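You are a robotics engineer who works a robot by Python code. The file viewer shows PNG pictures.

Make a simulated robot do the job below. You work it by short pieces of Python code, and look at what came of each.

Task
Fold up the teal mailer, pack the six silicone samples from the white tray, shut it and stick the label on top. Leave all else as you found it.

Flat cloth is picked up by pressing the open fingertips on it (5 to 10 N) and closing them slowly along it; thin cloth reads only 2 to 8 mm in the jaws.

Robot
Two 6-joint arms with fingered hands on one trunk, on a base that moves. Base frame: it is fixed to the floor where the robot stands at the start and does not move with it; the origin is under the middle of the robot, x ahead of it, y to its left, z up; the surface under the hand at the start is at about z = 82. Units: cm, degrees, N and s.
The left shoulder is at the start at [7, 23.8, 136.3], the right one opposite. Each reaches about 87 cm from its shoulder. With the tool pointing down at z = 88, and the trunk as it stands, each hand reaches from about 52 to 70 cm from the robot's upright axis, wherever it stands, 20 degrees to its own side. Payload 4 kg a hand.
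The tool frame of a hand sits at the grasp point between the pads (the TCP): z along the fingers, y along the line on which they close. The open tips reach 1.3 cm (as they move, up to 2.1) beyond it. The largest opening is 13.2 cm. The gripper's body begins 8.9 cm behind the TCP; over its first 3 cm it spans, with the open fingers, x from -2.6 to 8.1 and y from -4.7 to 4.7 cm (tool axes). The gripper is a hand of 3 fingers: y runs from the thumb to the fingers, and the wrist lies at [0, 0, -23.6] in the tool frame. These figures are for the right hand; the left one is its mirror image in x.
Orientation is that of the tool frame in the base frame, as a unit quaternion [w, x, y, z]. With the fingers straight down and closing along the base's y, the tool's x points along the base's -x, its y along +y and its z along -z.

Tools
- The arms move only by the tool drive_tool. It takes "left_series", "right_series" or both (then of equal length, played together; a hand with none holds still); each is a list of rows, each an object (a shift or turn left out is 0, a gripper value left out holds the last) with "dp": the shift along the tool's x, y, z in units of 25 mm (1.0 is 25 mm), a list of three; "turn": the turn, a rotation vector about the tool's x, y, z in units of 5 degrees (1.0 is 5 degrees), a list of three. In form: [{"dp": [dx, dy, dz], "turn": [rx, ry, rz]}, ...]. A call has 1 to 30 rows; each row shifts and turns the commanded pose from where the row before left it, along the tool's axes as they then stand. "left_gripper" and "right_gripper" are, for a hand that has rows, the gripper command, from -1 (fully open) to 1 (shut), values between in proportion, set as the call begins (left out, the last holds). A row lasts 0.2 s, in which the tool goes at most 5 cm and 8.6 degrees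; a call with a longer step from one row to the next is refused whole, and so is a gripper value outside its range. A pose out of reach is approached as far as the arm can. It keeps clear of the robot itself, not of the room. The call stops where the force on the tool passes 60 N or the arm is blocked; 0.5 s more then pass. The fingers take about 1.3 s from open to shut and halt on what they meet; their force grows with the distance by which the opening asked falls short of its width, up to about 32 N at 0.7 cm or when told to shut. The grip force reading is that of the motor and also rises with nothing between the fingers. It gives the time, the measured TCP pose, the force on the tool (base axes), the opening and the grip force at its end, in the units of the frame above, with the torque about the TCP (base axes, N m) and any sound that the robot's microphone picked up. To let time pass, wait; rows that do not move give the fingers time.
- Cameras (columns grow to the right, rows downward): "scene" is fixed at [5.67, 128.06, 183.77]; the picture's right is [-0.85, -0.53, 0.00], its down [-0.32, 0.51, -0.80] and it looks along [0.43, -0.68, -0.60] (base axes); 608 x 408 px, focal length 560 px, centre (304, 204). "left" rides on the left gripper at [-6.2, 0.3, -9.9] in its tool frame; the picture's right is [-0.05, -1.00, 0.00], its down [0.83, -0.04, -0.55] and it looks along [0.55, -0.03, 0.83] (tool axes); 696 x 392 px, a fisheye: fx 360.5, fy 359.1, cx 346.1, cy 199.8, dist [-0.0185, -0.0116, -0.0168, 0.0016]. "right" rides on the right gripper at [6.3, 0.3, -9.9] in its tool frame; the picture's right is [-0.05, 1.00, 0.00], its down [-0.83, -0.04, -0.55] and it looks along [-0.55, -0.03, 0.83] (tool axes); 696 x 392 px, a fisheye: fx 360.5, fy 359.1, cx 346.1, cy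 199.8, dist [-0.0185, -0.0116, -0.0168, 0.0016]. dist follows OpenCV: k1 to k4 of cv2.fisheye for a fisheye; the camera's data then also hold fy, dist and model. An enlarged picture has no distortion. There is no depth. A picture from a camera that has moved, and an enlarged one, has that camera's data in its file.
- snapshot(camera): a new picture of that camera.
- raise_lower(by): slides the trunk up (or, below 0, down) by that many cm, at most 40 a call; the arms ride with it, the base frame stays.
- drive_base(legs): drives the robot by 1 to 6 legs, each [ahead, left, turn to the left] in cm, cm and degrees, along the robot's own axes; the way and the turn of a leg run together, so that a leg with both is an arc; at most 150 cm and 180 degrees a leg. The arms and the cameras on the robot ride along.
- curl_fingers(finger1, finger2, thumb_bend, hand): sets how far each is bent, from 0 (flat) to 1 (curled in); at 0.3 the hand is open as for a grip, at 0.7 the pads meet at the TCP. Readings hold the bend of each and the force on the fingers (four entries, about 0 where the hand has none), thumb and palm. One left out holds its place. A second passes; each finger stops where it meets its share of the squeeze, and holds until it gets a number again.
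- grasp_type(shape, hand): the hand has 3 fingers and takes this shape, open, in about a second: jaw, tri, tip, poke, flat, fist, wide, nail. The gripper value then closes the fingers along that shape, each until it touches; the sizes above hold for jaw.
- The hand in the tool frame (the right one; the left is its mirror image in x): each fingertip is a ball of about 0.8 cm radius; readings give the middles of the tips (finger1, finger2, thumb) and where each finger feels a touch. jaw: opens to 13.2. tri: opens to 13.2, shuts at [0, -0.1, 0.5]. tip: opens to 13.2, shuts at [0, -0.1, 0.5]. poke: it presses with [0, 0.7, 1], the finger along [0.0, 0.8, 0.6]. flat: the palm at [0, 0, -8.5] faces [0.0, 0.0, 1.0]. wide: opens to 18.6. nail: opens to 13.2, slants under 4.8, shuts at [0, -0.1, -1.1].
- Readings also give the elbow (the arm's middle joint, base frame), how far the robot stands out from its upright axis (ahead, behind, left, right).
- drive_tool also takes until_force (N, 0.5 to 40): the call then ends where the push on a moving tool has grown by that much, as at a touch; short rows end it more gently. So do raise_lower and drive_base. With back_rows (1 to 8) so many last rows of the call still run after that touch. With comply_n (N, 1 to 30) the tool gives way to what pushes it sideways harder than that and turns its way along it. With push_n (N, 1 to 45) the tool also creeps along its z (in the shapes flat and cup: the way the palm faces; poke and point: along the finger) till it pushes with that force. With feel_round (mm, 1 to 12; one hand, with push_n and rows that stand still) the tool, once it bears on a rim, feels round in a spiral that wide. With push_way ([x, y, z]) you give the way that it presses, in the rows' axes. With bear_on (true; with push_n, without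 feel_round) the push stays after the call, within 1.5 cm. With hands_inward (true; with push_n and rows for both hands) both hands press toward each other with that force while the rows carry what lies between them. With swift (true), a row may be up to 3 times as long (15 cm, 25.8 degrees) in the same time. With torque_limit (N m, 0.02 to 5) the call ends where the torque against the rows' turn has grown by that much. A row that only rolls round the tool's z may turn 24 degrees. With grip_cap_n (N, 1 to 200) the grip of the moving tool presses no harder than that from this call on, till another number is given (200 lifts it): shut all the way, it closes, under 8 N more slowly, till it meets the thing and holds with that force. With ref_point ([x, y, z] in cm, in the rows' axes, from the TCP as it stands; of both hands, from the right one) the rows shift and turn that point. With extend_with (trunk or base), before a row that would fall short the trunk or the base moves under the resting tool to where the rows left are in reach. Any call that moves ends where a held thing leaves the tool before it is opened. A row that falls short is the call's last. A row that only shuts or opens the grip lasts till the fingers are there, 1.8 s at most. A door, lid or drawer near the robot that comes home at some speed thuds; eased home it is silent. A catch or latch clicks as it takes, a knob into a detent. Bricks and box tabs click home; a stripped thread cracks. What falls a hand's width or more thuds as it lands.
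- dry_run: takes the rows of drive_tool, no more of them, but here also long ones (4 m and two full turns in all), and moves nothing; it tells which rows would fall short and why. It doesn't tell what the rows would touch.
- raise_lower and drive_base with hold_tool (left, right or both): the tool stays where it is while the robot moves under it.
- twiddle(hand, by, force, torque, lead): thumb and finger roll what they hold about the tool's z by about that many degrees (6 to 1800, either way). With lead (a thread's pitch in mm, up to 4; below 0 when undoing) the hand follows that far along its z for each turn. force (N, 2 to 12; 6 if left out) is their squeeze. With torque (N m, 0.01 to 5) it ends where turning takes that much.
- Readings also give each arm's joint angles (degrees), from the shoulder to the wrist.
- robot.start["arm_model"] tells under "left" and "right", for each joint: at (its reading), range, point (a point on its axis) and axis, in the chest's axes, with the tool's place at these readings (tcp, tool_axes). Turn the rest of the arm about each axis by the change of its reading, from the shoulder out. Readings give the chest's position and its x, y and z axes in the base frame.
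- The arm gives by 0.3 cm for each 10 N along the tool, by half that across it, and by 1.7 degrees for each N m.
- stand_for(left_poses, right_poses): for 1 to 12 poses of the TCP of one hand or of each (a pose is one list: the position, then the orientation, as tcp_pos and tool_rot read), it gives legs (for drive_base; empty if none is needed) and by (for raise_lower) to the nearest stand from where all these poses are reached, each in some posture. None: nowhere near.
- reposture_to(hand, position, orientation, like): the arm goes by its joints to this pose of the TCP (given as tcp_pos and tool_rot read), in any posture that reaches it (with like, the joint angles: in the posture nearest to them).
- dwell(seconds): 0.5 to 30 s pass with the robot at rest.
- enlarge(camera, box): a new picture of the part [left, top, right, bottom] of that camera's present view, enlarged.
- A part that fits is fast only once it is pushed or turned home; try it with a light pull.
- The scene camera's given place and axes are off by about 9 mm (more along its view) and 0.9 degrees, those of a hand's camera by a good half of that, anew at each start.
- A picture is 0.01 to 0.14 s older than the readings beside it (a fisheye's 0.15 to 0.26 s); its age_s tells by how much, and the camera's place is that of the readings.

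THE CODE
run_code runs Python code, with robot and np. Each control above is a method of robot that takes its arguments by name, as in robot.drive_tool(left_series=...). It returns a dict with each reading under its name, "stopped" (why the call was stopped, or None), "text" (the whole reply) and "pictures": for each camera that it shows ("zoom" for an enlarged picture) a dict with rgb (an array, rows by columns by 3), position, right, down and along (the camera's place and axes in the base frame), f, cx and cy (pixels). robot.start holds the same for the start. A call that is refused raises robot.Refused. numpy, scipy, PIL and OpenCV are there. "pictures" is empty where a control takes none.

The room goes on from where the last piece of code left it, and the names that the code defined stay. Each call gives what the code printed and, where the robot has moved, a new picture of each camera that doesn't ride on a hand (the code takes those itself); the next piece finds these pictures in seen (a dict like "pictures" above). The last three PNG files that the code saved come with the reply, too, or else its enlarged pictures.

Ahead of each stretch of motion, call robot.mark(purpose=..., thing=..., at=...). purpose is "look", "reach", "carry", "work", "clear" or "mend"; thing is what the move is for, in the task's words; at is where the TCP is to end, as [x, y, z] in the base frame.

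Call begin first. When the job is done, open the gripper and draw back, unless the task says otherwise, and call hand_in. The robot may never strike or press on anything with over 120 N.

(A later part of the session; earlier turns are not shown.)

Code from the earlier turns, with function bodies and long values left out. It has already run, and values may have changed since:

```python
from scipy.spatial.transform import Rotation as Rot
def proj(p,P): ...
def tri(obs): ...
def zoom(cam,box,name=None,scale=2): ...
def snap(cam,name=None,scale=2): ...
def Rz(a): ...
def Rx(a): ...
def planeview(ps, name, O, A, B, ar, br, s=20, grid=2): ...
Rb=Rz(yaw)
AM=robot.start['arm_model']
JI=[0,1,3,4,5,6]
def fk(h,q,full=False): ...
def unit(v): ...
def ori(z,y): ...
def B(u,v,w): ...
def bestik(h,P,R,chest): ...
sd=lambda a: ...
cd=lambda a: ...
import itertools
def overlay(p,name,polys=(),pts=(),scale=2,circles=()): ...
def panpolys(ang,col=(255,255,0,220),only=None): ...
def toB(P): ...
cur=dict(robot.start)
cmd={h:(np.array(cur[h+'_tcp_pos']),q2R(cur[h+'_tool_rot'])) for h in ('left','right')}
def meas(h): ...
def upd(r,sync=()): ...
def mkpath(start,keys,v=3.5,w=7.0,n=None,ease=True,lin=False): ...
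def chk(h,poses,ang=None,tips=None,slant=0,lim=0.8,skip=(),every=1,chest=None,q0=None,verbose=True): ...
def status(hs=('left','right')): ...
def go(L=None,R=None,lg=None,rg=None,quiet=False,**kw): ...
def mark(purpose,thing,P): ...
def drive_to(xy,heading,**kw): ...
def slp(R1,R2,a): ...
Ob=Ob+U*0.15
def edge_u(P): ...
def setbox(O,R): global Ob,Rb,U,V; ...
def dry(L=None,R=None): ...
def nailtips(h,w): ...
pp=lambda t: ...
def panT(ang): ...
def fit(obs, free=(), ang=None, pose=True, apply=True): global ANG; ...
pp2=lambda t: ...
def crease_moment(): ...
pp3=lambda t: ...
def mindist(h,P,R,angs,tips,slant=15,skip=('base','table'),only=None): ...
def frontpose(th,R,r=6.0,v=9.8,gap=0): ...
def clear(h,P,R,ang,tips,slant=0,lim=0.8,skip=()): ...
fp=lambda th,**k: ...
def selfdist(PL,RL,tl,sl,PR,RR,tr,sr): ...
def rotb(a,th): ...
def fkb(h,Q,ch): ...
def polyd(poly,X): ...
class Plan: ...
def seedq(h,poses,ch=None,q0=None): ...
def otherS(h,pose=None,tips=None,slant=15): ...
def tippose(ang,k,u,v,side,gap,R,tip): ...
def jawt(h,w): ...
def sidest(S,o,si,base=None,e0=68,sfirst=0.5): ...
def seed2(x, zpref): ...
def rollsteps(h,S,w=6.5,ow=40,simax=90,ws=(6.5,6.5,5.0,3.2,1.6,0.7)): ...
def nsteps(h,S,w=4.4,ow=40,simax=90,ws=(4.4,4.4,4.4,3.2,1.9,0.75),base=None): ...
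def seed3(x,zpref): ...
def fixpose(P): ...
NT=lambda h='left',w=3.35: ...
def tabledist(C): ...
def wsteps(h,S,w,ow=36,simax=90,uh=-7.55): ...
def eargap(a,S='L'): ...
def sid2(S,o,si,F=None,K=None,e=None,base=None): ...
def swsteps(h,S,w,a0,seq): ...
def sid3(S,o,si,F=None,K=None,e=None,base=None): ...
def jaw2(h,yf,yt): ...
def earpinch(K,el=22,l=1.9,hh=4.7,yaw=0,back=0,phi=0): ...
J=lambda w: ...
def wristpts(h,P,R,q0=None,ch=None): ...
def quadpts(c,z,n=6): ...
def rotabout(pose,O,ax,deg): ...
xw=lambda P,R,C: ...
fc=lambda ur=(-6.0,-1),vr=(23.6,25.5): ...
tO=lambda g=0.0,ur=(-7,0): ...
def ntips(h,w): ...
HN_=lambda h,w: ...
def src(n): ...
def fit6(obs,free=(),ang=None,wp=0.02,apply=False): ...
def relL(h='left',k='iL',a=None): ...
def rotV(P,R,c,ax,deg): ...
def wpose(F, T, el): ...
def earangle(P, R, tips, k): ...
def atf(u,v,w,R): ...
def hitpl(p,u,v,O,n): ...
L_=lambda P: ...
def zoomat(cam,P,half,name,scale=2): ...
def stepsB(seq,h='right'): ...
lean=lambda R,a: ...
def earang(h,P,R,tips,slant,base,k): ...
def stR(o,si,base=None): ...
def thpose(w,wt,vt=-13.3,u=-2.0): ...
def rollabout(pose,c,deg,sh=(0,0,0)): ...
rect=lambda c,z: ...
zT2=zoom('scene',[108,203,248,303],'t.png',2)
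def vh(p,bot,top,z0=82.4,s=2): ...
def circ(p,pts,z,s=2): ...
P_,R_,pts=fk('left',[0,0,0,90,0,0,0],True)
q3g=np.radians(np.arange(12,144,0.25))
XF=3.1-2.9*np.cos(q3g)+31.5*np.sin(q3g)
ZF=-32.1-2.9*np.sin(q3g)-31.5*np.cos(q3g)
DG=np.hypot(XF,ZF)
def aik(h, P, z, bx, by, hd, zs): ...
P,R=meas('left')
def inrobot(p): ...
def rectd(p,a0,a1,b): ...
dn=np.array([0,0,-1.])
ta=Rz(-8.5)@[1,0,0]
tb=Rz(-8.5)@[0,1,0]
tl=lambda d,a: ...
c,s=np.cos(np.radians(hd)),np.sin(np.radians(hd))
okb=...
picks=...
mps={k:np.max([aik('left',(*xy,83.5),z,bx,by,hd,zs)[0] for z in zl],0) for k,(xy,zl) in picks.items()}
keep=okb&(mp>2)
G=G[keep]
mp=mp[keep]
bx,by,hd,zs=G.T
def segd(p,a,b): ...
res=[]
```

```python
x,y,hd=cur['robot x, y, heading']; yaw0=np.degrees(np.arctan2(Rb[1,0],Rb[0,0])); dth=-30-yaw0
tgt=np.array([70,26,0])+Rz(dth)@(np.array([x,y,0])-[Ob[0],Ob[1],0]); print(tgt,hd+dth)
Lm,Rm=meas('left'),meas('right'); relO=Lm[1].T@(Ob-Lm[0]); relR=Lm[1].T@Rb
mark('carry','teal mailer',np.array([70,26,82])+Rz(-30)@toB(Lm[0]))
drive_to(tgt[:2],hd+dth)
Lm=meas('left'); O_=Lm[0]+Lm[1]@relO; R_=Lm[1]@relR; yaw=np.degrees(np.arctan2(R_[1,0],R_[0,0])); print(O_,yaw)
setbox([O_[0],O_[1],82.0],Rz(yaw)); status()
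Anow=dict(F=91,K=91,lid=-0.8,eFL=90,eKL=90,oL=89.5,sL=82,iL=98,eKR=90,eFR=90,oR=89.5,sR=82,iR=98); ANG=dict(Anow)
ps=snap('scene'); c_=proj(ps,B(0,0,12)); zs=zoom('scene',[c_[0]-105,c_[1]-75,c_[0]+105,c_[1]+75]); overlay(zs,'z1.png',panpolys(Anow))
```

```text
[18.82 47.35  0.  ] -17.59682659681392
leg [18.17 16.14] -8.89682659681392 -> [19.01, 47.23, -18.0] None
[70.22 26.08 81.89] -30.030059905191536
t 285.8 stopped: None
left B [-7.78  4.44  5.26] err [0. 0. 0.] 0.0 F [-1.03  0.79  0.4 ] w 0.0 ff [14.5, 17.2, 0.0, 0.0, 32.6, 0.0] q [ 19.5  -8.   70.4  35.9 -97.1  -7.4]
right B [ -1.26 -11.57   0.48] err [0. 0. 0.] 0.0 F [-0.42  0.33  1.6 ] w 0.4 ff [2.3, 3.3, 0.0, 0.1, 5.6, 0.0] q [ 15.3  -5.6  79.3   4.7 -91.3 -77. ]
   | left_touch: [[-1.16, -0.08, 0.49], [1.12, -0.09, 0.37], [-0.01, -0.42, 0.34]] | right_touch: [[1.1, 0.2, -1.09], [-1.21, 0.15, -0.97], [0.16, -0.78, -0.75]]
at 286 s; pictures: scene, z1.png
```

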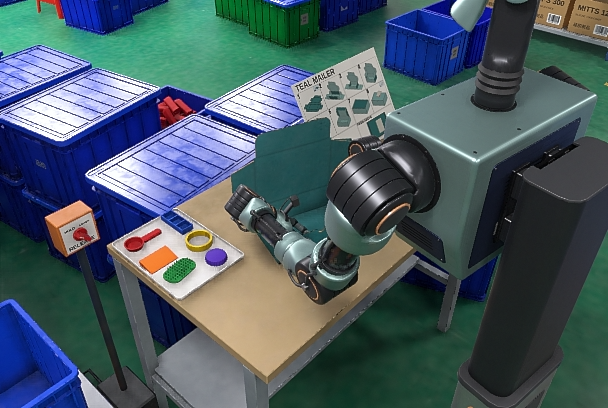

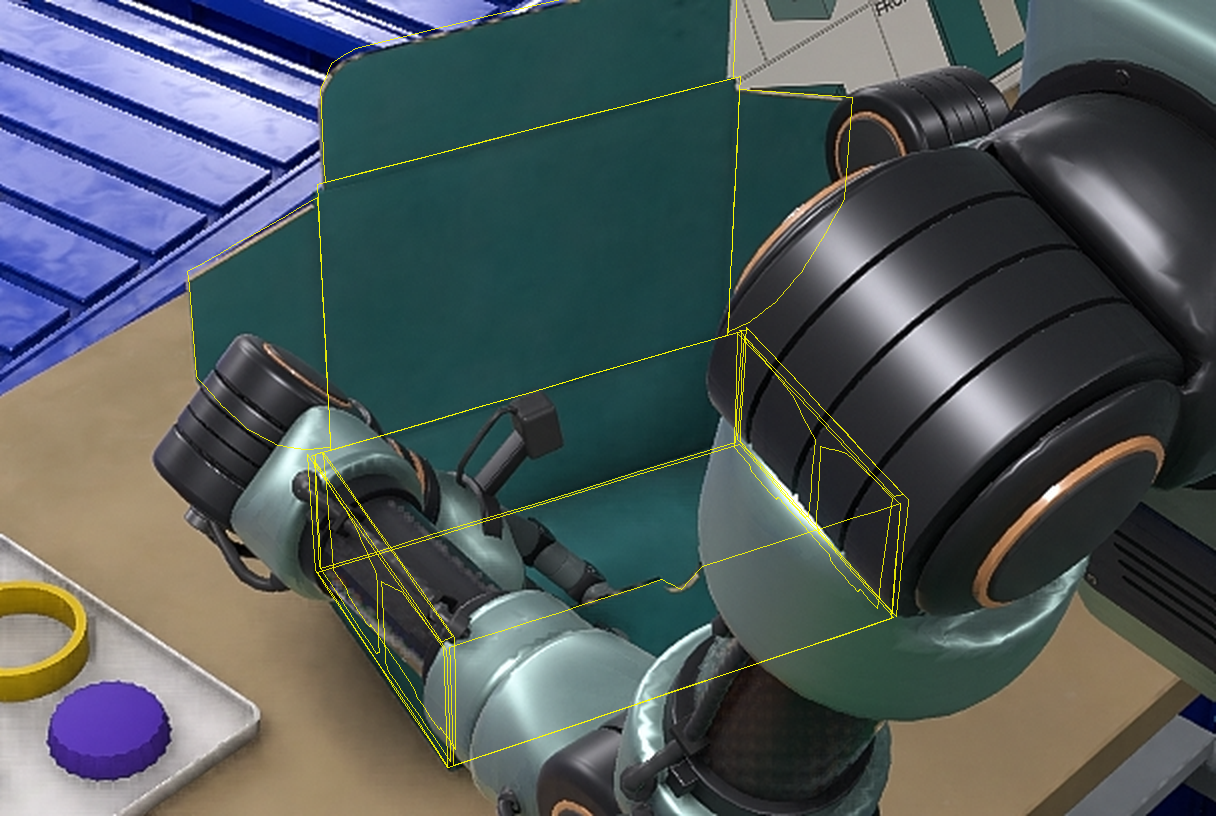

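```python
ZT=82.4
az=lambda a: np.array([cd(a),sd(a),0.])
def hand(yaz,tilt=0):
    # y horizontal at that azimuth; tilt>0 leans the fingers toward +x of the tool (away from the left camera)
    y=az(yaz); x=np.cross(y,dn); return ori(dn*cd(tilt)+x*sd(tilt),y)
BY=np.degrees(np.arctan2(Rb[1,0],Rb[0,0])); yP=BY-90
W3=lambda x,y,z: np.array([x,y,z],float)
IT={'purple':dict(P=W3(84.05,48.5,ZT+1.45),yaz=-120,t=8,box=(-3.6,-4.6,0)),
    'yellow':dict(P=W3(91.7,46.5,ZT+1.6)+tb*3.3,yaz=-98.5,t=8,box=(3.6,-2.7,0)),
    'green':dict(P=W3(89,57.2,ZT+1.4),yaz=-8.5,t=0,box=(-0.5,4.6,0)),
    'blue':dict(P=W3(102.5,43.8,ZT+1.8)+tb*1.75-ta*1.6,yaz=-98.5,t=12,box=(-1.6,5.0,1.3)),
    'red':dict(P=W3(104.4,52.3,ZT+1.5),yaz=-8.5,t=0,box=(1.5,-4.6,1.4)),
    'orange':dict(P=W3(96.1,57.1,ZT+1.4),yaz=-8.5,t=0,box=(-0.5,3.7,2.85))}
for st_ in ((28,46,-60,146),(30,46,-60,144),(31,46,-58,142),(32,47,-60,145)):
    chP=(np.array([st_[0],st_[1],st_[3]],float),Rz(st_[2])); print(st_)
    for k,d in IT.items():
        out=[]
        for P,R in ((d['P'],hand(d['yaz'],d['t'])),(d['P']+[0,0,8],hand(d['yaz'],d['t'])),(B(d['box'][0],d['box'][1],11),hand(yP,d['t']+5)),(B(*d['box'])+[0,0,1.7],hand(yP,d['t']))):
            q,e,m=bestik('left',P,R,chP); out.append(str(q[JI].round(0).astype(int).tolist())+('!%.1f'%e if e>0.1 else ''))
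        print('  ',k,*out)
```

```text
(28, 46, -60, 146)
   purple [-32, 45, 91, 40, -52, -56] [-49, 72, 107, 48, -44, -32] [-15, -14, 112, -19, -85, -65] [-11, -8, 93, -12, -75, -60]
   yellow [-22, 47, 76, 46, -54, -47] [-37, 69, 93, 58, -50, -30] [-5, -1, 105, -7, -88, -61] [-1, 1, 84, -3, -76, -59]
   green [-33, 54, 76, 64, -50, 36] [-57, 82, 91, 82, -34, 52]!2.6 [-14, 14, 112, 11, -94, -55] [-9, 11, 91, 11, -82, -60]
   blue [0, 43, 54, 42, -54, -61] [-11, 55, 74, 50, -61, -49] [-23, 9, 119, -1, -81, -55] [-19, 8, 101, 1, -73, -57]
   red [22, 44, 17, 49, -59, -1]!2.0 [4, 55, 46, 60, -70, 15] [-2, -3, 102, -5, -96, -61] [2, 0, 83, 0, -86, -60]
   orange [-15, 51, 56, 65, -56, 19] [-37, 71, 75, 83, -50, 33] [-13, 12, 111, 9, -94, -56] [-9, 11, 96, 11, -87, -59]
(30, 46, -60, 144)
   purple [-38, 49, 99, 38, -52, -49] [-60, 88, 113, 42, -36, -10]!0.5 [-17, -21, 117, -24, -86, -69] [-13, -12, 98, -15, -78, -61]
   yellow [-28, 52, 85, 47, -54, -39] [-56, 90, 100, 62, -33, -9] [-7, -5, 110, -11, -91, -62] [-4, -2, 90, -6, -80, -60]
   green [-41, 60, 85, 65, -46, 45] [-53, 79, 98, 75, -40, 58]!5.4 [-15, 11, 117, 8, -98, -55] [-11, 9, 97, 9, -86, -59]
   blue [-8, 46, 66, 43, -57, -53] [-19, 61, 83, 53, -60, -41] [-25, 4, 124, -5, -84, -58] [-21, 5, 107, -2, -76, -58]
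   red [9, 47, 35, 54, -63, 9] [-8, 60, 60, 68, -69, 23] [-3, -7, 107, -9, -99, -62] [0, -3, 90, -3, -89, -60]
   orange [-26, 57, 67, 69, -54, 28] [-56, 87, 82, 98, -35, 38]!0.6 [-14, 9, 117, 6, -98, -56] [-11, 9, 103, 8, -91, -58]
(31, 46, -58, 142)
   purple [-38, 50, 104, 38, -56, -47] [-54, 84, 118, 47, -44, -19]!2.4 [-18, -23, 119, -30, -86, -76]!3.9 [-14, -17, 101, -19, -80, -65]
   yellow [-29, 53, 91, 46, -57, -36] [-48, 84, 104, 61, -44, -14]!1.3 [-6, -10, 112, -16, -94, -67] [-4, -6, 94, -9, -83, -62]
   green [-44, 65, 90, 64, -46, 50] [-50, 79, 102, 73, -46, 61]!6.6 [-13, 6, 120, 3, -102, -60] [-11, 6, 101, 6, -90, -61]
   blue [-8, 46, 73, 41, -61, -50] [-18, 62, 88, 53, -64, -39] [-24, -2, 127, -9, -87, -64] [-21, 1, 111, -5, -80, -61]
   red [4, 49, 47, 55, -67, 16] [-9, 62, 66, 68, -71, 28] [-3, -12, 109, -15, -101, -67] [0, -7, 93, -7, -93, -62]
   orange [-28, 60, 74, 68, -55, 33] [-44, 79, 87, 83, -47, 45]!2.5 [-13, 3, 119, 1, -103, -61] [-10, 5, 106, 5, -96, -61]
(32, 47, -60, 145)
   purple [-36, 43, 99, 34, -55, -49] [-52, 72, 115, 40, -47, -23] [-18, -23, 114, -29, -82, -70]!2.0 [-13, -15, 95, -19, -75, -61]
   yellow [-28, 48, 87, 42, -55, -37] [-45, 74, 102, 54, -47, -16] [-7, -10, 108, -15, -89, -63] [-4, -5, 88, -9, -78, -59]
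   green [-40, 57, 87, 59, -48, 48] [-66, 92, 101, 76, -25, 70]!4.4 [-15, 5, 116, 2, -97, -58] [-11, 5, 96, 5, -85, -60]
   blue [-9, 44, 69, 40, -57, -50] [-19, 58, 86, 49, -61, -38] [-25, -3, 122, -11, -82, -62] [-21, 0, 105, -6, -74, -59]
   red [4, 47, 42, 54, -63, 14] [-11, 60, 65, 67, -67, 28] [-4, -11, 105, -14, -96, -63] [0, -7, 87, -7, -87, -60]
   orange [-27, 55, 71, 65, -54, 32] [-61, 90, 87, 96, -30, 44]!0.2 [-14, 2, 115, 0, -97, -59] [-11, 4, 101, 4, -90, -59]
at 286 s; pictures: none, as the robot has not moved
```

```python
G=np.array(list(itertools.product(np.arange(20,40,1.),np.arange(24,54,1.),np.arange(-62,-28,2.),np.arange(134,149.5,1.5))))
bx,by,hd,zs=G.T; c,s=np.cos(np.radians(hd)),np.sin(np.radians(hd))
okb=(rectd((53,66),-25.3,23.5,22)>6)
for a,b in ((23.5,22),(23.5,-22)): X=bx+c*a-s*b; Y=by+s*a+c*b; okb&=(X<57+(Y+37)*0.157-4)
for a,b in ((-4.6,11),(-4.6,-11),(-22,11)): okb&=edge_u(np.c_[bx+c*a-s*b,by+s*a+c*b])<-5
G=G[okb]; bx,by,hd,zs=G.T
IT['red'].update(yaz=-98.5+90,t=0); IT['purple']['box']=(-3.0,-4.0,0)
def roll(R,a): return R@Rx(a)
MM={}
for k,d in IT.items():
    Rk=hand(d['yaz'],d['t'])
    if k=='red': Rk=Rot.from_rotvec(np.radians(8)*np.cross(dn,ta)).as_matrix()@Rk
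    for nm,P,R in (('pick',d['P'],Rk),('up',d['P']+[-1.5,-1,4],Rk),('over',B(d['box'][0],max(d['box'][1],-2),10.5),hand(yP,d['t']+5)),('put',B(*d['box'])+[0,0,1.7],hand(yP,d['t']))):
        m,q0,q1,q3,q5=aik('left',P,R[:,2],bx,by,hd,zs); MM[k+nm]=np.minimum(m,(72-q1)*1.0)
Mx=np.array(list(MM.values())); m=Mx.min(0); ks=list(MM)
for i in np.argsort(-m)[:14]: print(G[i],m[i].round(1),[(ks[j],round(Mx[j,i])) for j in np.argsort(Mx[:,i])[:4]])
```

```text
[ 30.  41. -62. 149.] 5.5 [('redpick', 6), ('greenup', 6), ('purpleover', 7), ('purpleput', 7)]
[ 31.  36. -58. 149.] 5.2 [('greenup', 5), ('redpick', 5), ('purpleput', 6), ('purpleover', 6)]
[ 31.  37. -60. 149.] 4.7 [('greenup', 5), ('purpleput', 7), ('purpleover', 7), ('orangeup', 8)]
[ 31.  38. -60. 149.] 4.7 [('purpleover', 5), ('greenup', 5), ('purpleput', 5), ('orangeup', 8)]
[ 31.  39. -62. 149.] 4.7 [('greenup', 5), ('purpleover', 7), ('purpleput', 7), ('orangeup', 7)]
[ 30.  42. -62. 149.] 4.5 [('purpleover', 5), ('purpleput', 6), ('greenup', 6), ('redpick', 7)]
[ 31.  36. -60. 149.] 4.5 [('greenup', 4), ('redpick', 6), ('orangeup', 7), ('yellowup', 8)]
[ 31.  38. -62. 149.] 4.4 [('greenup', 4), ('orangeup', 7), ('yellowup', 8), ('purpleput', 9)]
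[ 32.  36. -60. 149.] 4.3 [('greenup', 4), ('purpleover', 5), ('purpleput', 6), ('orangeup', 7)]
[ 31.  40. -62. 149.] 4.2 [('purpleover', 4), ('greenup', 5), ('purpleput', 5), ('orangeup', 7)]
[ 31.  37. -62. 149.] 4.2 [('greenup', 4), ('orangeup', 7), ('yellowup', 7), ('redpick', 8)]
[ 32.  35. -60. 149.] 4.1 [('greenup', 4), ('orangeup', 7), ('yellowup', 7), ('purpleput', 7)]
[ 32.  37. -62. 149.] 4.1 [('greenup', 4), ('orangeup', 6), ('purpleover', 7), ('purpleput', 7)]
[ 31.  36. -62. 149.] 4.1 [('greenup', 4), ('redpick', 6), ('yellowup', 7), ('orangeup', 7)]
at 286 s; pictures: none, as the robot has not moved
```

```python
def RF(a,b,z): x,y,hd=cur['robot x, y, heading']; return np.array([x,y,0])+Rz(hd)@np.array([a,b,0])+[0,0,z]
PL0,RL0=meas('left'); PR0,RR0=meas('right')
Rp=hand(-120,8); Ppre=IT['purple']['P']-Rp[:,2]*6.5
keysL=[(PL0+Rb@[0,0.8,2.2],RL0),(PL0+Rb@[0,2.5,6.0],lean(RL0,4)),(B(-5.5,14,13.5),lean(slp(RL0,Rp,0.45),4)),(B(-2,22.5,11.5),slp(RL0,Rp,0.88)),(Ppre,Rp)]
pathL=[(PL0,RL0)]*2+mkpath((PL0,RL0),keysL,v=3.2,w=7.8)
keysR=[(PR0+[0,0,3.0]+Rb@[0,-0.1,0],RR0),(PR0+[0,0,7.5]+Rb@[0,-0.2,0],RR0),(B(-3,-14,11.5),lean(RR0,8)),(RF(40,-25,97),lean(RR0,25))]
pathR=[(PR0,RR0)]*2+mkpath((PR0,RR0),keysR,v=2.6,w=7)
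print(len(pathL),len(pathR))
chk('left',pathL,Anow,jawt('left',7.4),30,lim=1.5,every=2); chk('right',pathR,Anow,ntips('right',2.6),72,lim=0.9,every=2)
print(dry(L=pathL,R=pathR))
```

```text
19 13
l 0 [-7.8  4.4  5.3] q [ 20.  -8.  69.  36. -97.  -8.]   {'sL': ('f2p', 1.15), 'iL': ('f2p', 1.14)}
l 2 [-7.8  4.9  6.6] q [ 20.  -7.  72.  37. -99.  -6.]   {}
l 4 [-7.7  7.2 11.4] q [  19.   -5.   82.   40. -104.   -5.]   {}
l 6 [-7.2  9.5 12.6] q [  23.   -5.   82.   33. -110.  -17.]   {}
l 8 [-6.4 11.7 13.3] q [  26.   -6.   81.   25. -113.  -32.]   {}
l 10 [-5.4 14.2 13.5] q [  29.   -7.   80.   17. -114.  -47.]   {}
l 12 [-4.4 17.  13.2] q [  30.   -7.   79.    9. -113.  -63.]   {}
l 14 [-3.1 20.1 12.3] q [  31.   -6.   78.    3. -109.  -79.]   {}
l 16 [-1.4 23.8 10.7] q [  31.   -4.   75.   -0. -101.  -94.]   {}
l 18 [-0.1 26.3  8.3] q [  31.   -2.   71.   -0.  -94. -101.]   {}
left min margin 1.0
r 0 [ -1.3 -11.6   0.5] q [ 16.  -6.  78.   5. -91. -77.]   {'eFR': ('thtip', 0.69), 'oR': ('thtip', 0.48), 'table': ('thtip', 0.36)}
r 2 [ -1.3 -11.6   1.7] q [ 16.  -6.  80.   5. -93. -77.]   {'eFR': ('thtip', 0.73), 'oR': ('thtip', 0.51)}
r 4 [ -1.3 -11.7   6.6] q [  17.   -6.   88.    4. -101.  -76.]   {'oR': ('thtip', 0.58), 'sR': ('thtip', 0.75)}
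r 6 [ -2.6 -13.5  11.1] q [  11.   -6.  104.    2. -105.  -78.]   {}
r 8 [ -5.3 -16.8  13.3] q [   2.   -3.  119.    5. -104.  -78.]   {}
r 10 [ -8.5 -20.9  14.8] q [-10.   7. 131.  12. -97. -74.]   {}
r 12 [-10.6 -23.4  15. ] q [-18.  18. 137.  18. -89. -67.]   {}
right min margin 7.2
True
at 286 s; pictures: scene
```

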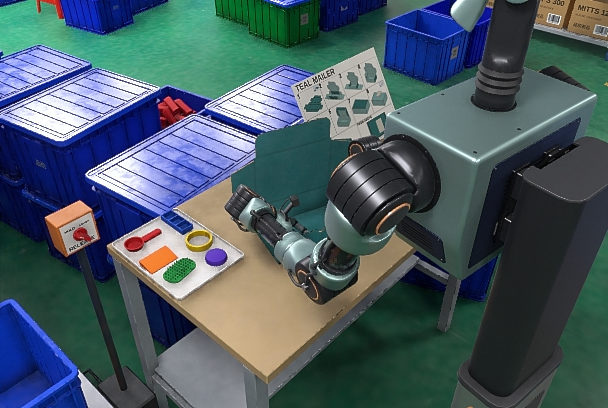

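```python
keysL=[(PL0+Rb@[0,0.8,2.2],RL0),(PL0+Rb@[0,2.5,5.8],lean(RL0,6)),(B(-5.5,14,12.6),lean(slp(RL0,Rp,0.45),7)),(B(-2,22.5,11.0),lean(slp(RL0,Rp,0.88),2)),(Ppre,Rp)]
pathL=mkpath((PL0,RL0),keysL,v=3.2,w=7.8)
R1=(PR0+[0,0,0.35],RR0)
keysR=[(PR0+[0,0,3.0]+Rb@[0,-0.1,0],RR0),(PR0+[0,0,7.5]+Rb@[0,-0.2,0],RR0),(B(-3,-14,11.5),lean(RR0,8)),(RF(44,-25,96),lean(RR0,20))]
pathR=mkpath(R1,keysR,v=2.6,w=7)
mark('clear','teal mailer',Ppre)
go(L=[(PL0,RL0)]*3,R=[(PR0,RR0),(PR0+[0,0,0.2],RR0),R1],lg=1-7.4/6.6,rg=0.38,grip_cap_n=200)
print(cur['right_fingertips'],cur['left_fingertips'])
if max(cur['right_finger forces'])<1.5 and max(cur['left_finger forces'])<1.5:
    mark('reach','silicone sample (purple cap)',IT['purple']['P'])
    go(L=pathL+pathL[-1:],R=pathR)
    pL=snap('left','l.png'); pR=snap('right'); overlay(pR,'r.png',panpolys(Anow))
```

```text
t 287.9 stopped: None
left B [-7.69  4.57  5.15] err [ 0.09  0.13 -0.11] 0.13 F [ 0.24 -0.21  0.1 ] w 7.38 ff [0.1, 0.0, 0.1, 0.1, 0.0, 0.0] q [ 19.5  -8.   70.5  35.9 -97.1  -7.4]
right B [ -1.14 -11.58   0.9 ] err [ 0.12 -0.    0.07] 0.26 F [ 0.47 -0.42 -0.2 ] w 3.95 ff [0.1, 0.0, 0.1, 0.0, 0.0, 0.0] q [ 15.3  -5.6  80.    4.8 -92.  -76.9]
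   | left joints allow a turn about the tool's z of: [160.0, -180.0] | right joints allow a turn about the tool's z of: [250.0, -90.0]
[[1.2, 2.8, -1.11], [-1.19, 2.96, -0.95], [-0.01, -3.02, -1.17]] [[-1.22, 4.55, 0.5], [1.22, 4.46, 0.54], [-0.09, -4.68, 0.37]]
t 291.9 stopped: None
left B [-0.06 26.37  8.32] err [0.09 0.04 0.03] 0.31 F [-0.09 -0.05 -0.6 ] w 7.38 ff [0.0, 0.1, 0.1, 0.0, 0.0, 0.1] q [  30.2   -2.1   72.    -0.1  -94.4 -101. ]
right B [ -6.53 -22.48  14.08] err [0.15 0.12 0.08] 0.34 F [ 0.64  1.29 -0.6 ] w 3.95 ff [0.0, 0.0, 0.0, 0.0, 0.0, 0.0] q [ -7.3  14.5 127.6  18.4 -95.9 -69.7]
   | left joints allow a turn about the tool's z of: [70.0, -270.0] | right joints allow a turn about the tool's z of: [240.0, -100.0]
at 292 s; pictures: scene, l.png, r.png
```

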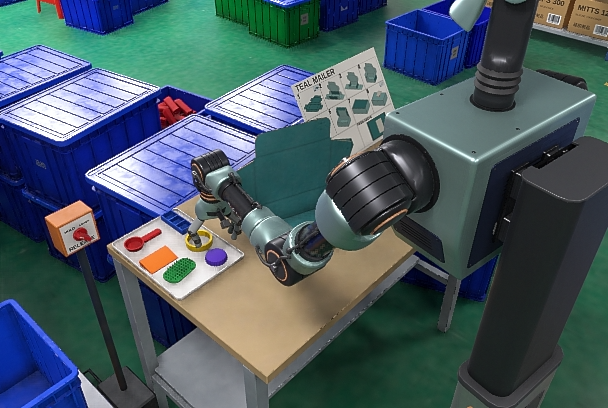

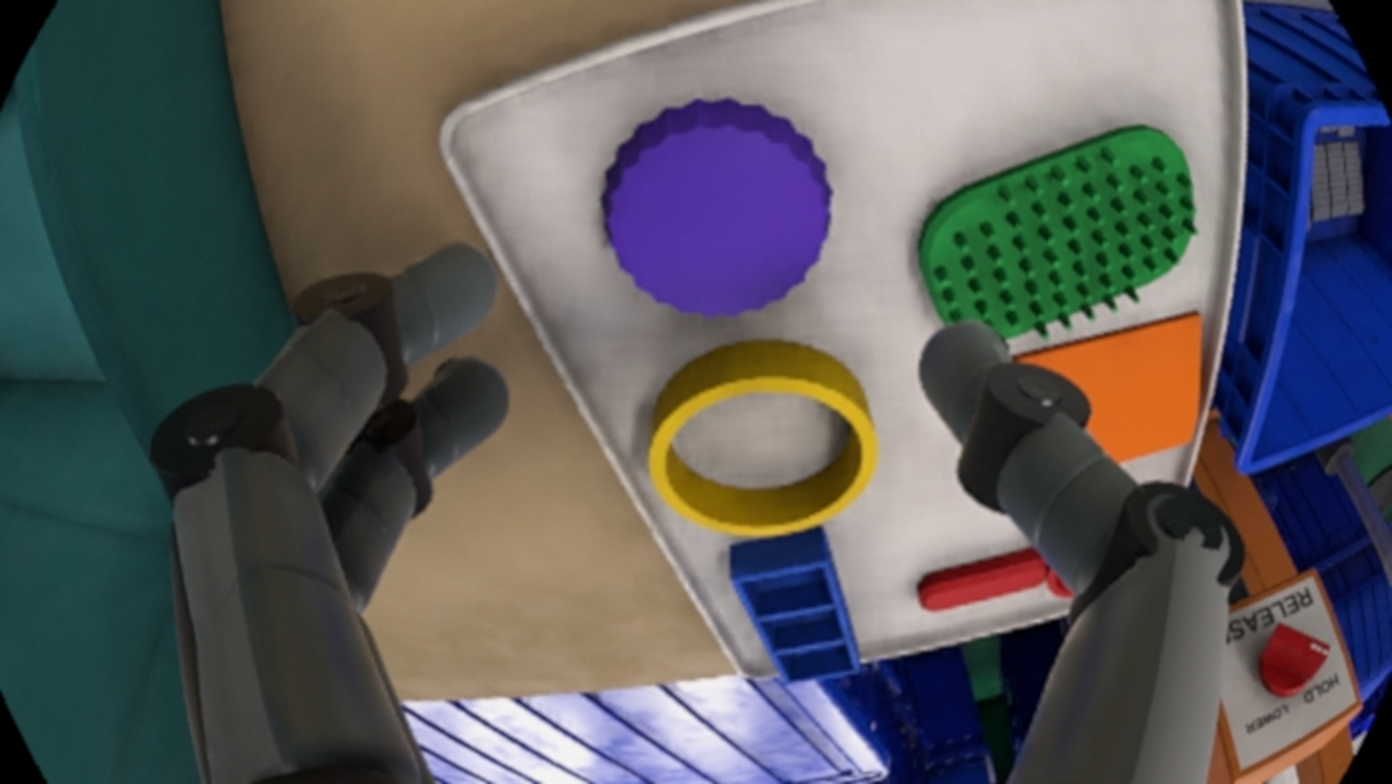

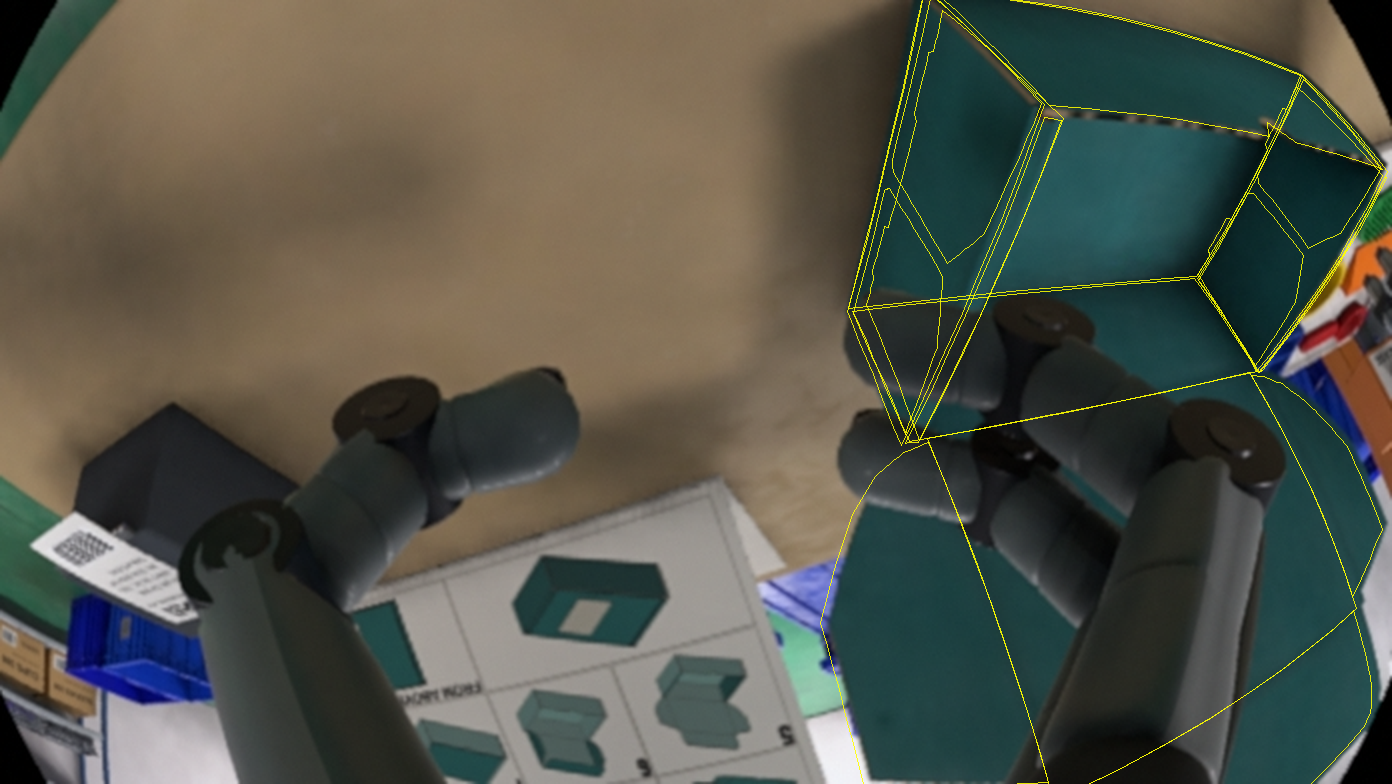

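```python
pT=pL
_=planeview(pT,'t1.png',[0,0,82.4],[1,0,0],[0,1,0],(76,114),(35,68),s=26)
for nm,a,b in (('blue top FL',(643,226),(836,563)),('blue top FR',(729,174),(732,577)),('blue bot FL',(648,262),(822,527)),('orange front L',(396,579),(1198,312))):
    print(nm,tri([(zT2,a[0]/2,a[1]/2),(pT,b[0]/2,b[1]/2)]))
for z in (83.5,83.8,84.1): print(z,'ptop',circ(pT,[(611,215),(715,127),(826,205),(720,314),(640,150),(800,280)],z),circ(zT2,[(835,430),(915,370),(1005,420),(920,482),(860,390),(980,462)],z))
for z in (83.9,84.1,84.3): print(z,'ytop',circ(pT,[(650,460),(765,377),(879,447),(765,537),(690,398),(845,510)],z),circ(zT2,[(668,300),(778,219),(887,280),(790,361),(700,243),(860,337)],z))
print('pbot',circ(pT,[(604,205),(715,98),(830,190),(650,120),(790,123)],82.4))
```

```text
blue top FL (array([96.99, 47.2 , 85.01]), [np.float64(0.07138921805389811), np.float64(0.07138921805389838)])
blue top FR (array([96.79, 43.28, 84.56]), [np.float64(0.00942034359049198), np.float64(0.009420343590489075)])
blue bot FL (array([97.61, 46.7 , 82.78]), [np.float64(0.06609258075023337), np.float64(0.06609258075023894)])
orange front L (array([93.77, 62.19, 82.67]), [np.float64(0.08860786555904171), np.float64(0.08860786555902393)])
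83.5 ptop (array([84.31, 48.72]), 2.7) (array([84.1 , 48.44]), 2.7)
83.8 ptop (array([84.17, 48.78]), 2.65) (array([83.87, 48.68]), 2.69)
84.1 ptop (array([84.02, 48.84]), 2.6) (array([83.63, 48.91]), 2.68)
83.9 ytop (array([92.44, 46.45]), 3.69) (array([91.98, 46.31]), 3.68)
84.1 ytop (array([92.24, 46.52]), 3.65) (array([91.8 , 46.47]), 3.67)
84.3 ytop (array([92.04, 46.59]), 3.6) (array([91.63, 46.63]), 3.66)
pbot (array([84.29, 48.73]), 2.97)
at 292 s; pictures: t1.png
```

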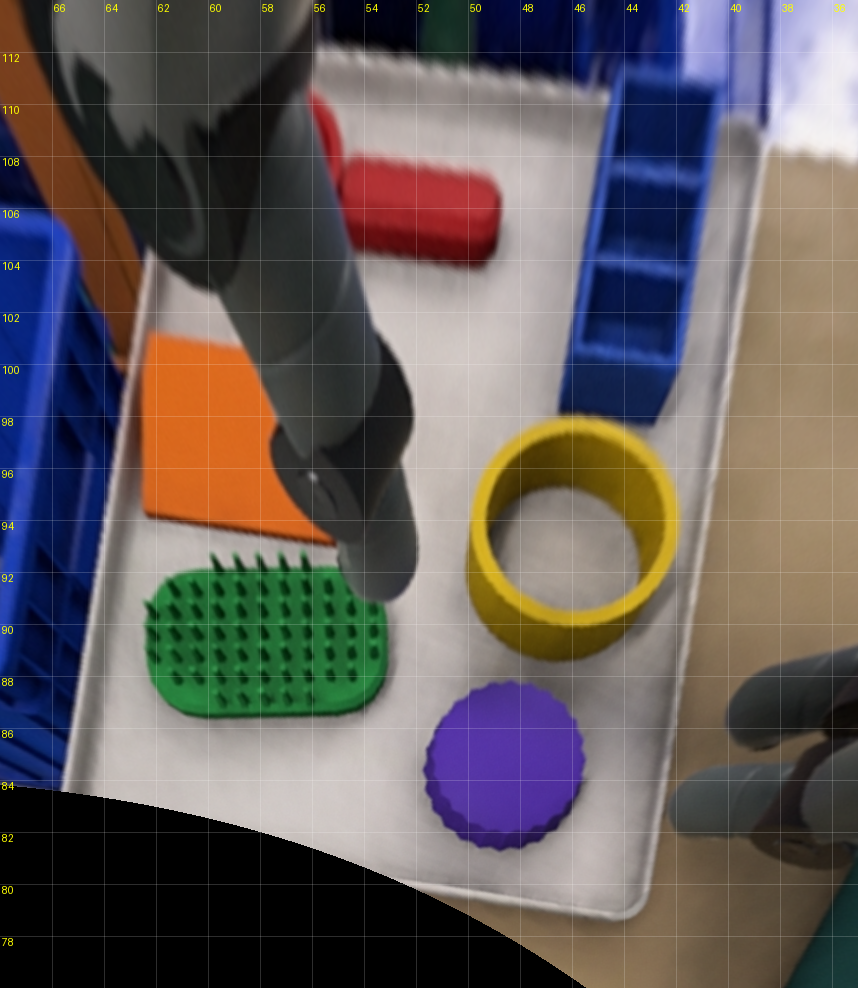

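```python
Pp=W3(84.25,48.75,83.55)-Rp[:,2]*0+Rp[:,1]*0.05
Pp[:2]-=(Rp[:,2]*0.5)[:2]
go(L=mkpath(cmd['left'],[(Pp+[0,0,1.3],Rp)],v=3.0),quiet=True)
r=go(L=mkpath(cmd['left'],[(Pp,Rp)],n=4,ease=False),until_force=2.5)
P,R=meas('left'); print(P,[(P+R@np.array(t)).round(2) for t in cur['left_fingertips']])
pL=snap('left','l.png')
```

```text
t 294.6 stopped: stopped in row 4 (left hand): the force on the tool changed by as much as was asked; the commanded pose now lies on the row's line, as far along as the tool got
left B [ 0.9  26.67  1.98] err [0.17 0.07 0.43] 0.37 F [-0.17 -0.1   0.5 ] w 7.38 ff [0.9, 0.0, 0.0, 0.1, 0.0, 0.0] q [  32.    -1.8   57.7    0.3  -81.9 -101. ]
   | left_touch: [[-1.54, 4.81, 1.39], -, -] | left joints allow a turn about the tool's z of: [70.0, -270.0] | stopped in row 4 (left hand): the force on the tool changed by as much as was asked; the commanded pose now lies on the row's line, as far along as the tool got
[84.35 48.72 83.98] [array([81.1 , 45.33, 83.34]), array([83.25, 44.21, 83.63]), array([86.64, 52.8 , 83.58])]
at 295 s; pictures: scene, l.png
```

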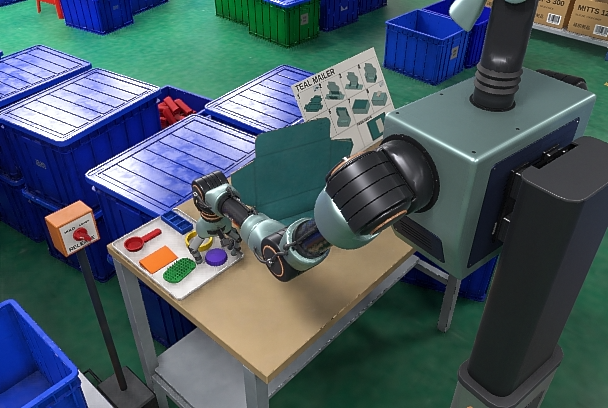

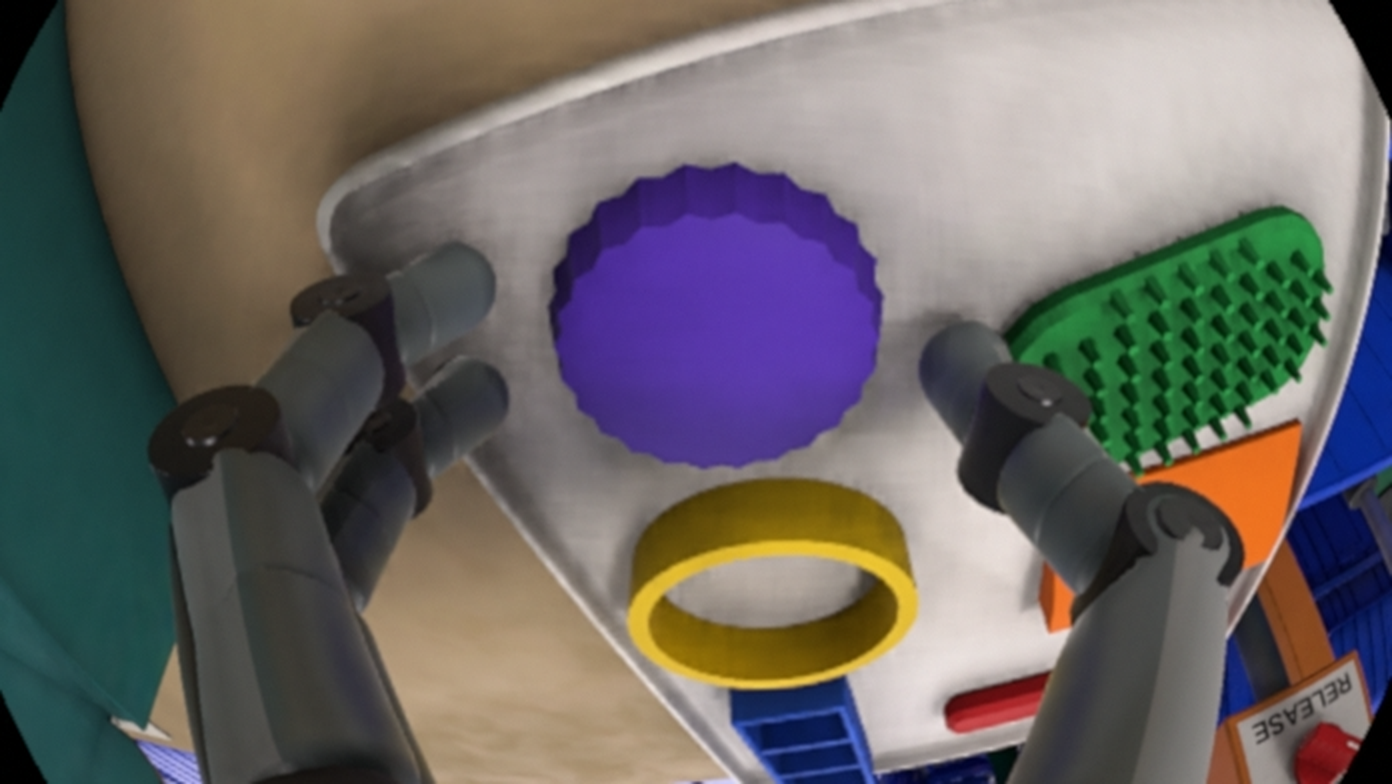

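```python
Rp2=hand(-120,2); Pg=W3(84.3,48.75,83.88)
go(L=[(Pg,Rp2)]*2,lg=1,grip_cap_n=12)
go(L=[(Pg,Rp2)],lg=1) if cur['left_grasp_force']<8 else None
print(cur['left_grasp_force'],cur['left_fingertips'])
```

```text
t 295.4 stopped: None
left B [ 0.51 26.64  1.95] err [-0.34 -0.03  0.07] 0.14 F [ 0.97  0.33 -0.7 ] w 5.41 ff [0.3, 0.0, 0.0, 0.0, 0.1, 0.0] q [  37.7   -2.3   48.5   -1.3  -84.1 -100.7]
   | left_touch: [[-1.63, 3.69, 1.52], -, -] | left joints allow a turn about the tool's z of: [70.0, -270.0]
t 296.2 stopped: None
left B [ 0.71 26.83  1.9 ] err [-0.14  0.16  0.02] 0.19 F [-0.09 -0.05  0.1 ] w 4.72 ff [2.6, 3.7, 0.0, 0.0, 6.5, 0.0] q [  37.7   -2.3   48.5   -1.4  -84.  -100.7]
   | left_mean force: [-0.41, -0.05, 0.92] | left_touch: [[-0.88, 2.55, 0.7], [1.03, 2.6, 0.68], [0.03, -2.53, 0.56]] | right_mean force: [-0.35, 0.38, -0.22] | left joints allow a turn about the tool's z of: [70.0, -270.0]
11.9 [[-1.24, 3.06, 0.48], [1.32, 3.19, 0.56], [0.05, -3.31, 0.36]]
at 296 s; pictures: scene
```

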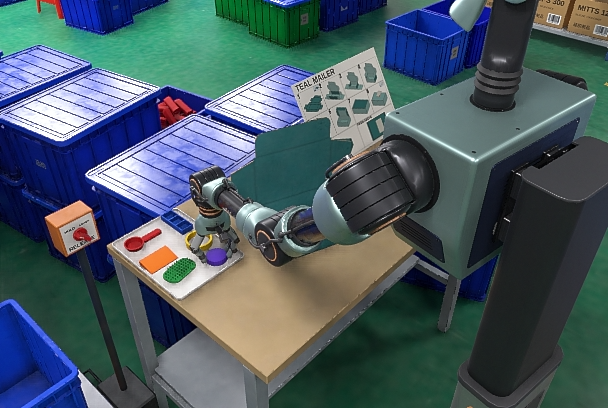

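```python
Pm=W3(75.5,46,91.5); Rm_=hand(-120,6)
pl=mkpath(cmd['left'],[(Pg+[-0.3,0,2.5],Rp2),(W3(80.5,47.8,90),slp(Rp2,Rm_,0.6)),(Pm,Rm_)],v=3.0)
x,y,hd=cur['robot x, y, heading']
for a in np.linspace(0,1,5):
    print(np.round(aik('left',Pm,Rm_[:,2],np.array([x+(30-x)*a]),np.array([y+(41-y)*a]),np.array([hd+(-62-hd)*a]),np.array([149.]))).ravel())
chk('left',pl,Anow,jawt('left',5),30,lim=3,every=3)
mark('carry','silicone sample (purple cap)',B(-3,-4,1.8))
go(L=pl)
if not cur['stopped'] and cur['left_grasp_force']>8 and cur['left_gripper_width']>4:
    up=149.0-cur['chest position'][2]; up=min(up,cur['trunk travel left (down, up)'][1]-0.2)
    upd(robot.raise_lower(by=float(up),hold_tool='left'),sync=('left','right')); print(cur['stopped'],cur['chest position'])
    if not cur['stopped']: drive_to((30,41),-62,hold_tool='left')
    status()
pL=snap('left','l.png')
```

```text
[ 2. 20. -8. 66. 80.]
[22.  5.  4. 86. 85.]
[ 33. -11.  20. 100.  82.]
[ 30. -32.  38. 110.  69.]
[ 13. -57.  56. 115.  49.]
l 0 [ 0.8 26.6  3.3] q [  38.   -2.   50.   -1.  -86. -101.]   {'table': ('f1tip', 1.11)}
l 3 [-3.3 22.5  8.8] q [  26.   -7.   80.   -6. -100. -101.]   {}
l 5 [-5.4 19.9  9.5] q [  20.  -11.   88.  -10. -103. -101.]   {'oL': ('f1d', 2.54), 'sL': ('f1d', 2.56)}
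left min margin 11.8
t 297.8 stopped: None
left B [-4.9  20.66  9.38] err [ 0.49  0.77 -0.12] 0.45 F [ 0.36 -0.02 -1.3 ] w 4.59 ff [4.6, 5.7, 0.0, 0.0, 10.5, 0.1] q [  21.3  -10.4   86.9   -9.1 -102.7 -101.3]
   | left_touch: [[-0.91, 2.61, 0.63], [1.01, 2.57, 0.71], [0.17, -2.5, 0.53]] | left hand out of reach, approached as far as the arm can: row 6 (row 6: the arm would meet the robot's body; short by 1.1 cm and 0.0 degrees) | left joints allow a turn about the tool's z of: [70.0, -270.0]
None [19.38, 47.2, 149.18]
leg [12.74  2.33] -44.0 -> [30.41, 41.23, -62.3] None
t 307.2 stopped: None
left B [-4.93 20.74  9.43] err [0. 0. 0.] 0.0 F [ 0.77 -0.94  0.2 ] w 4.6 ff [4.4, 6.4, 0.0, 0.0, 10.8, 0.0] q [-57.1  57.1 114.7  29.7 -47.8 -26.5]
right B [-18.27 -51.54  26.81] err [0. 0. 0.] 0.0 F [0.34 1.01 0.2 ] w 3.95 ff [0.0, 0.0, 0.1, 0.0, 0.0, 0.0] q [ -7.   14.4 127.3  18.4 -95.9 -69.8]
   | left_touch: [[-0.89, 2.47, 0.61], [1.04, 2.65, 0.59], [0.1, -2.54, 0.52]]
at 307 s; pictures: scene, l.png
```

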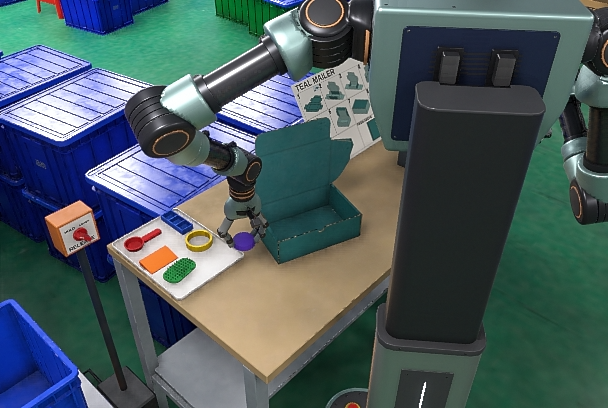

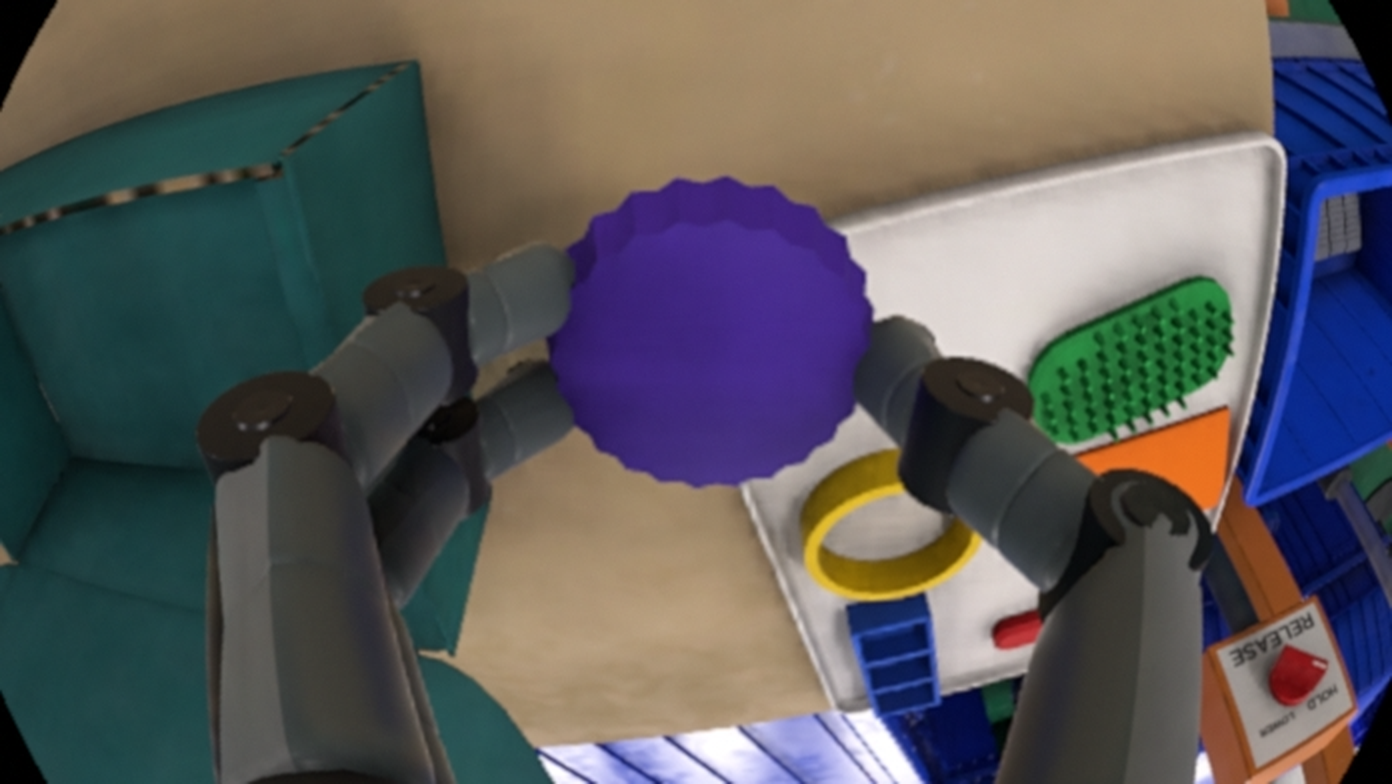

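```python
zs=zoom('scene',[235,160,385,275]); overlay(zs,'z1.png',panpolys(Anow,only=['F','K','oL','oR','lid','flL','flR'])); overlay(pL,'l.png',panpolys(Anow,only=['F','K','oL','oR','iR','lid','flL','flR']))
```

```text
at 307 s; pictures: z1.png, l.png
```

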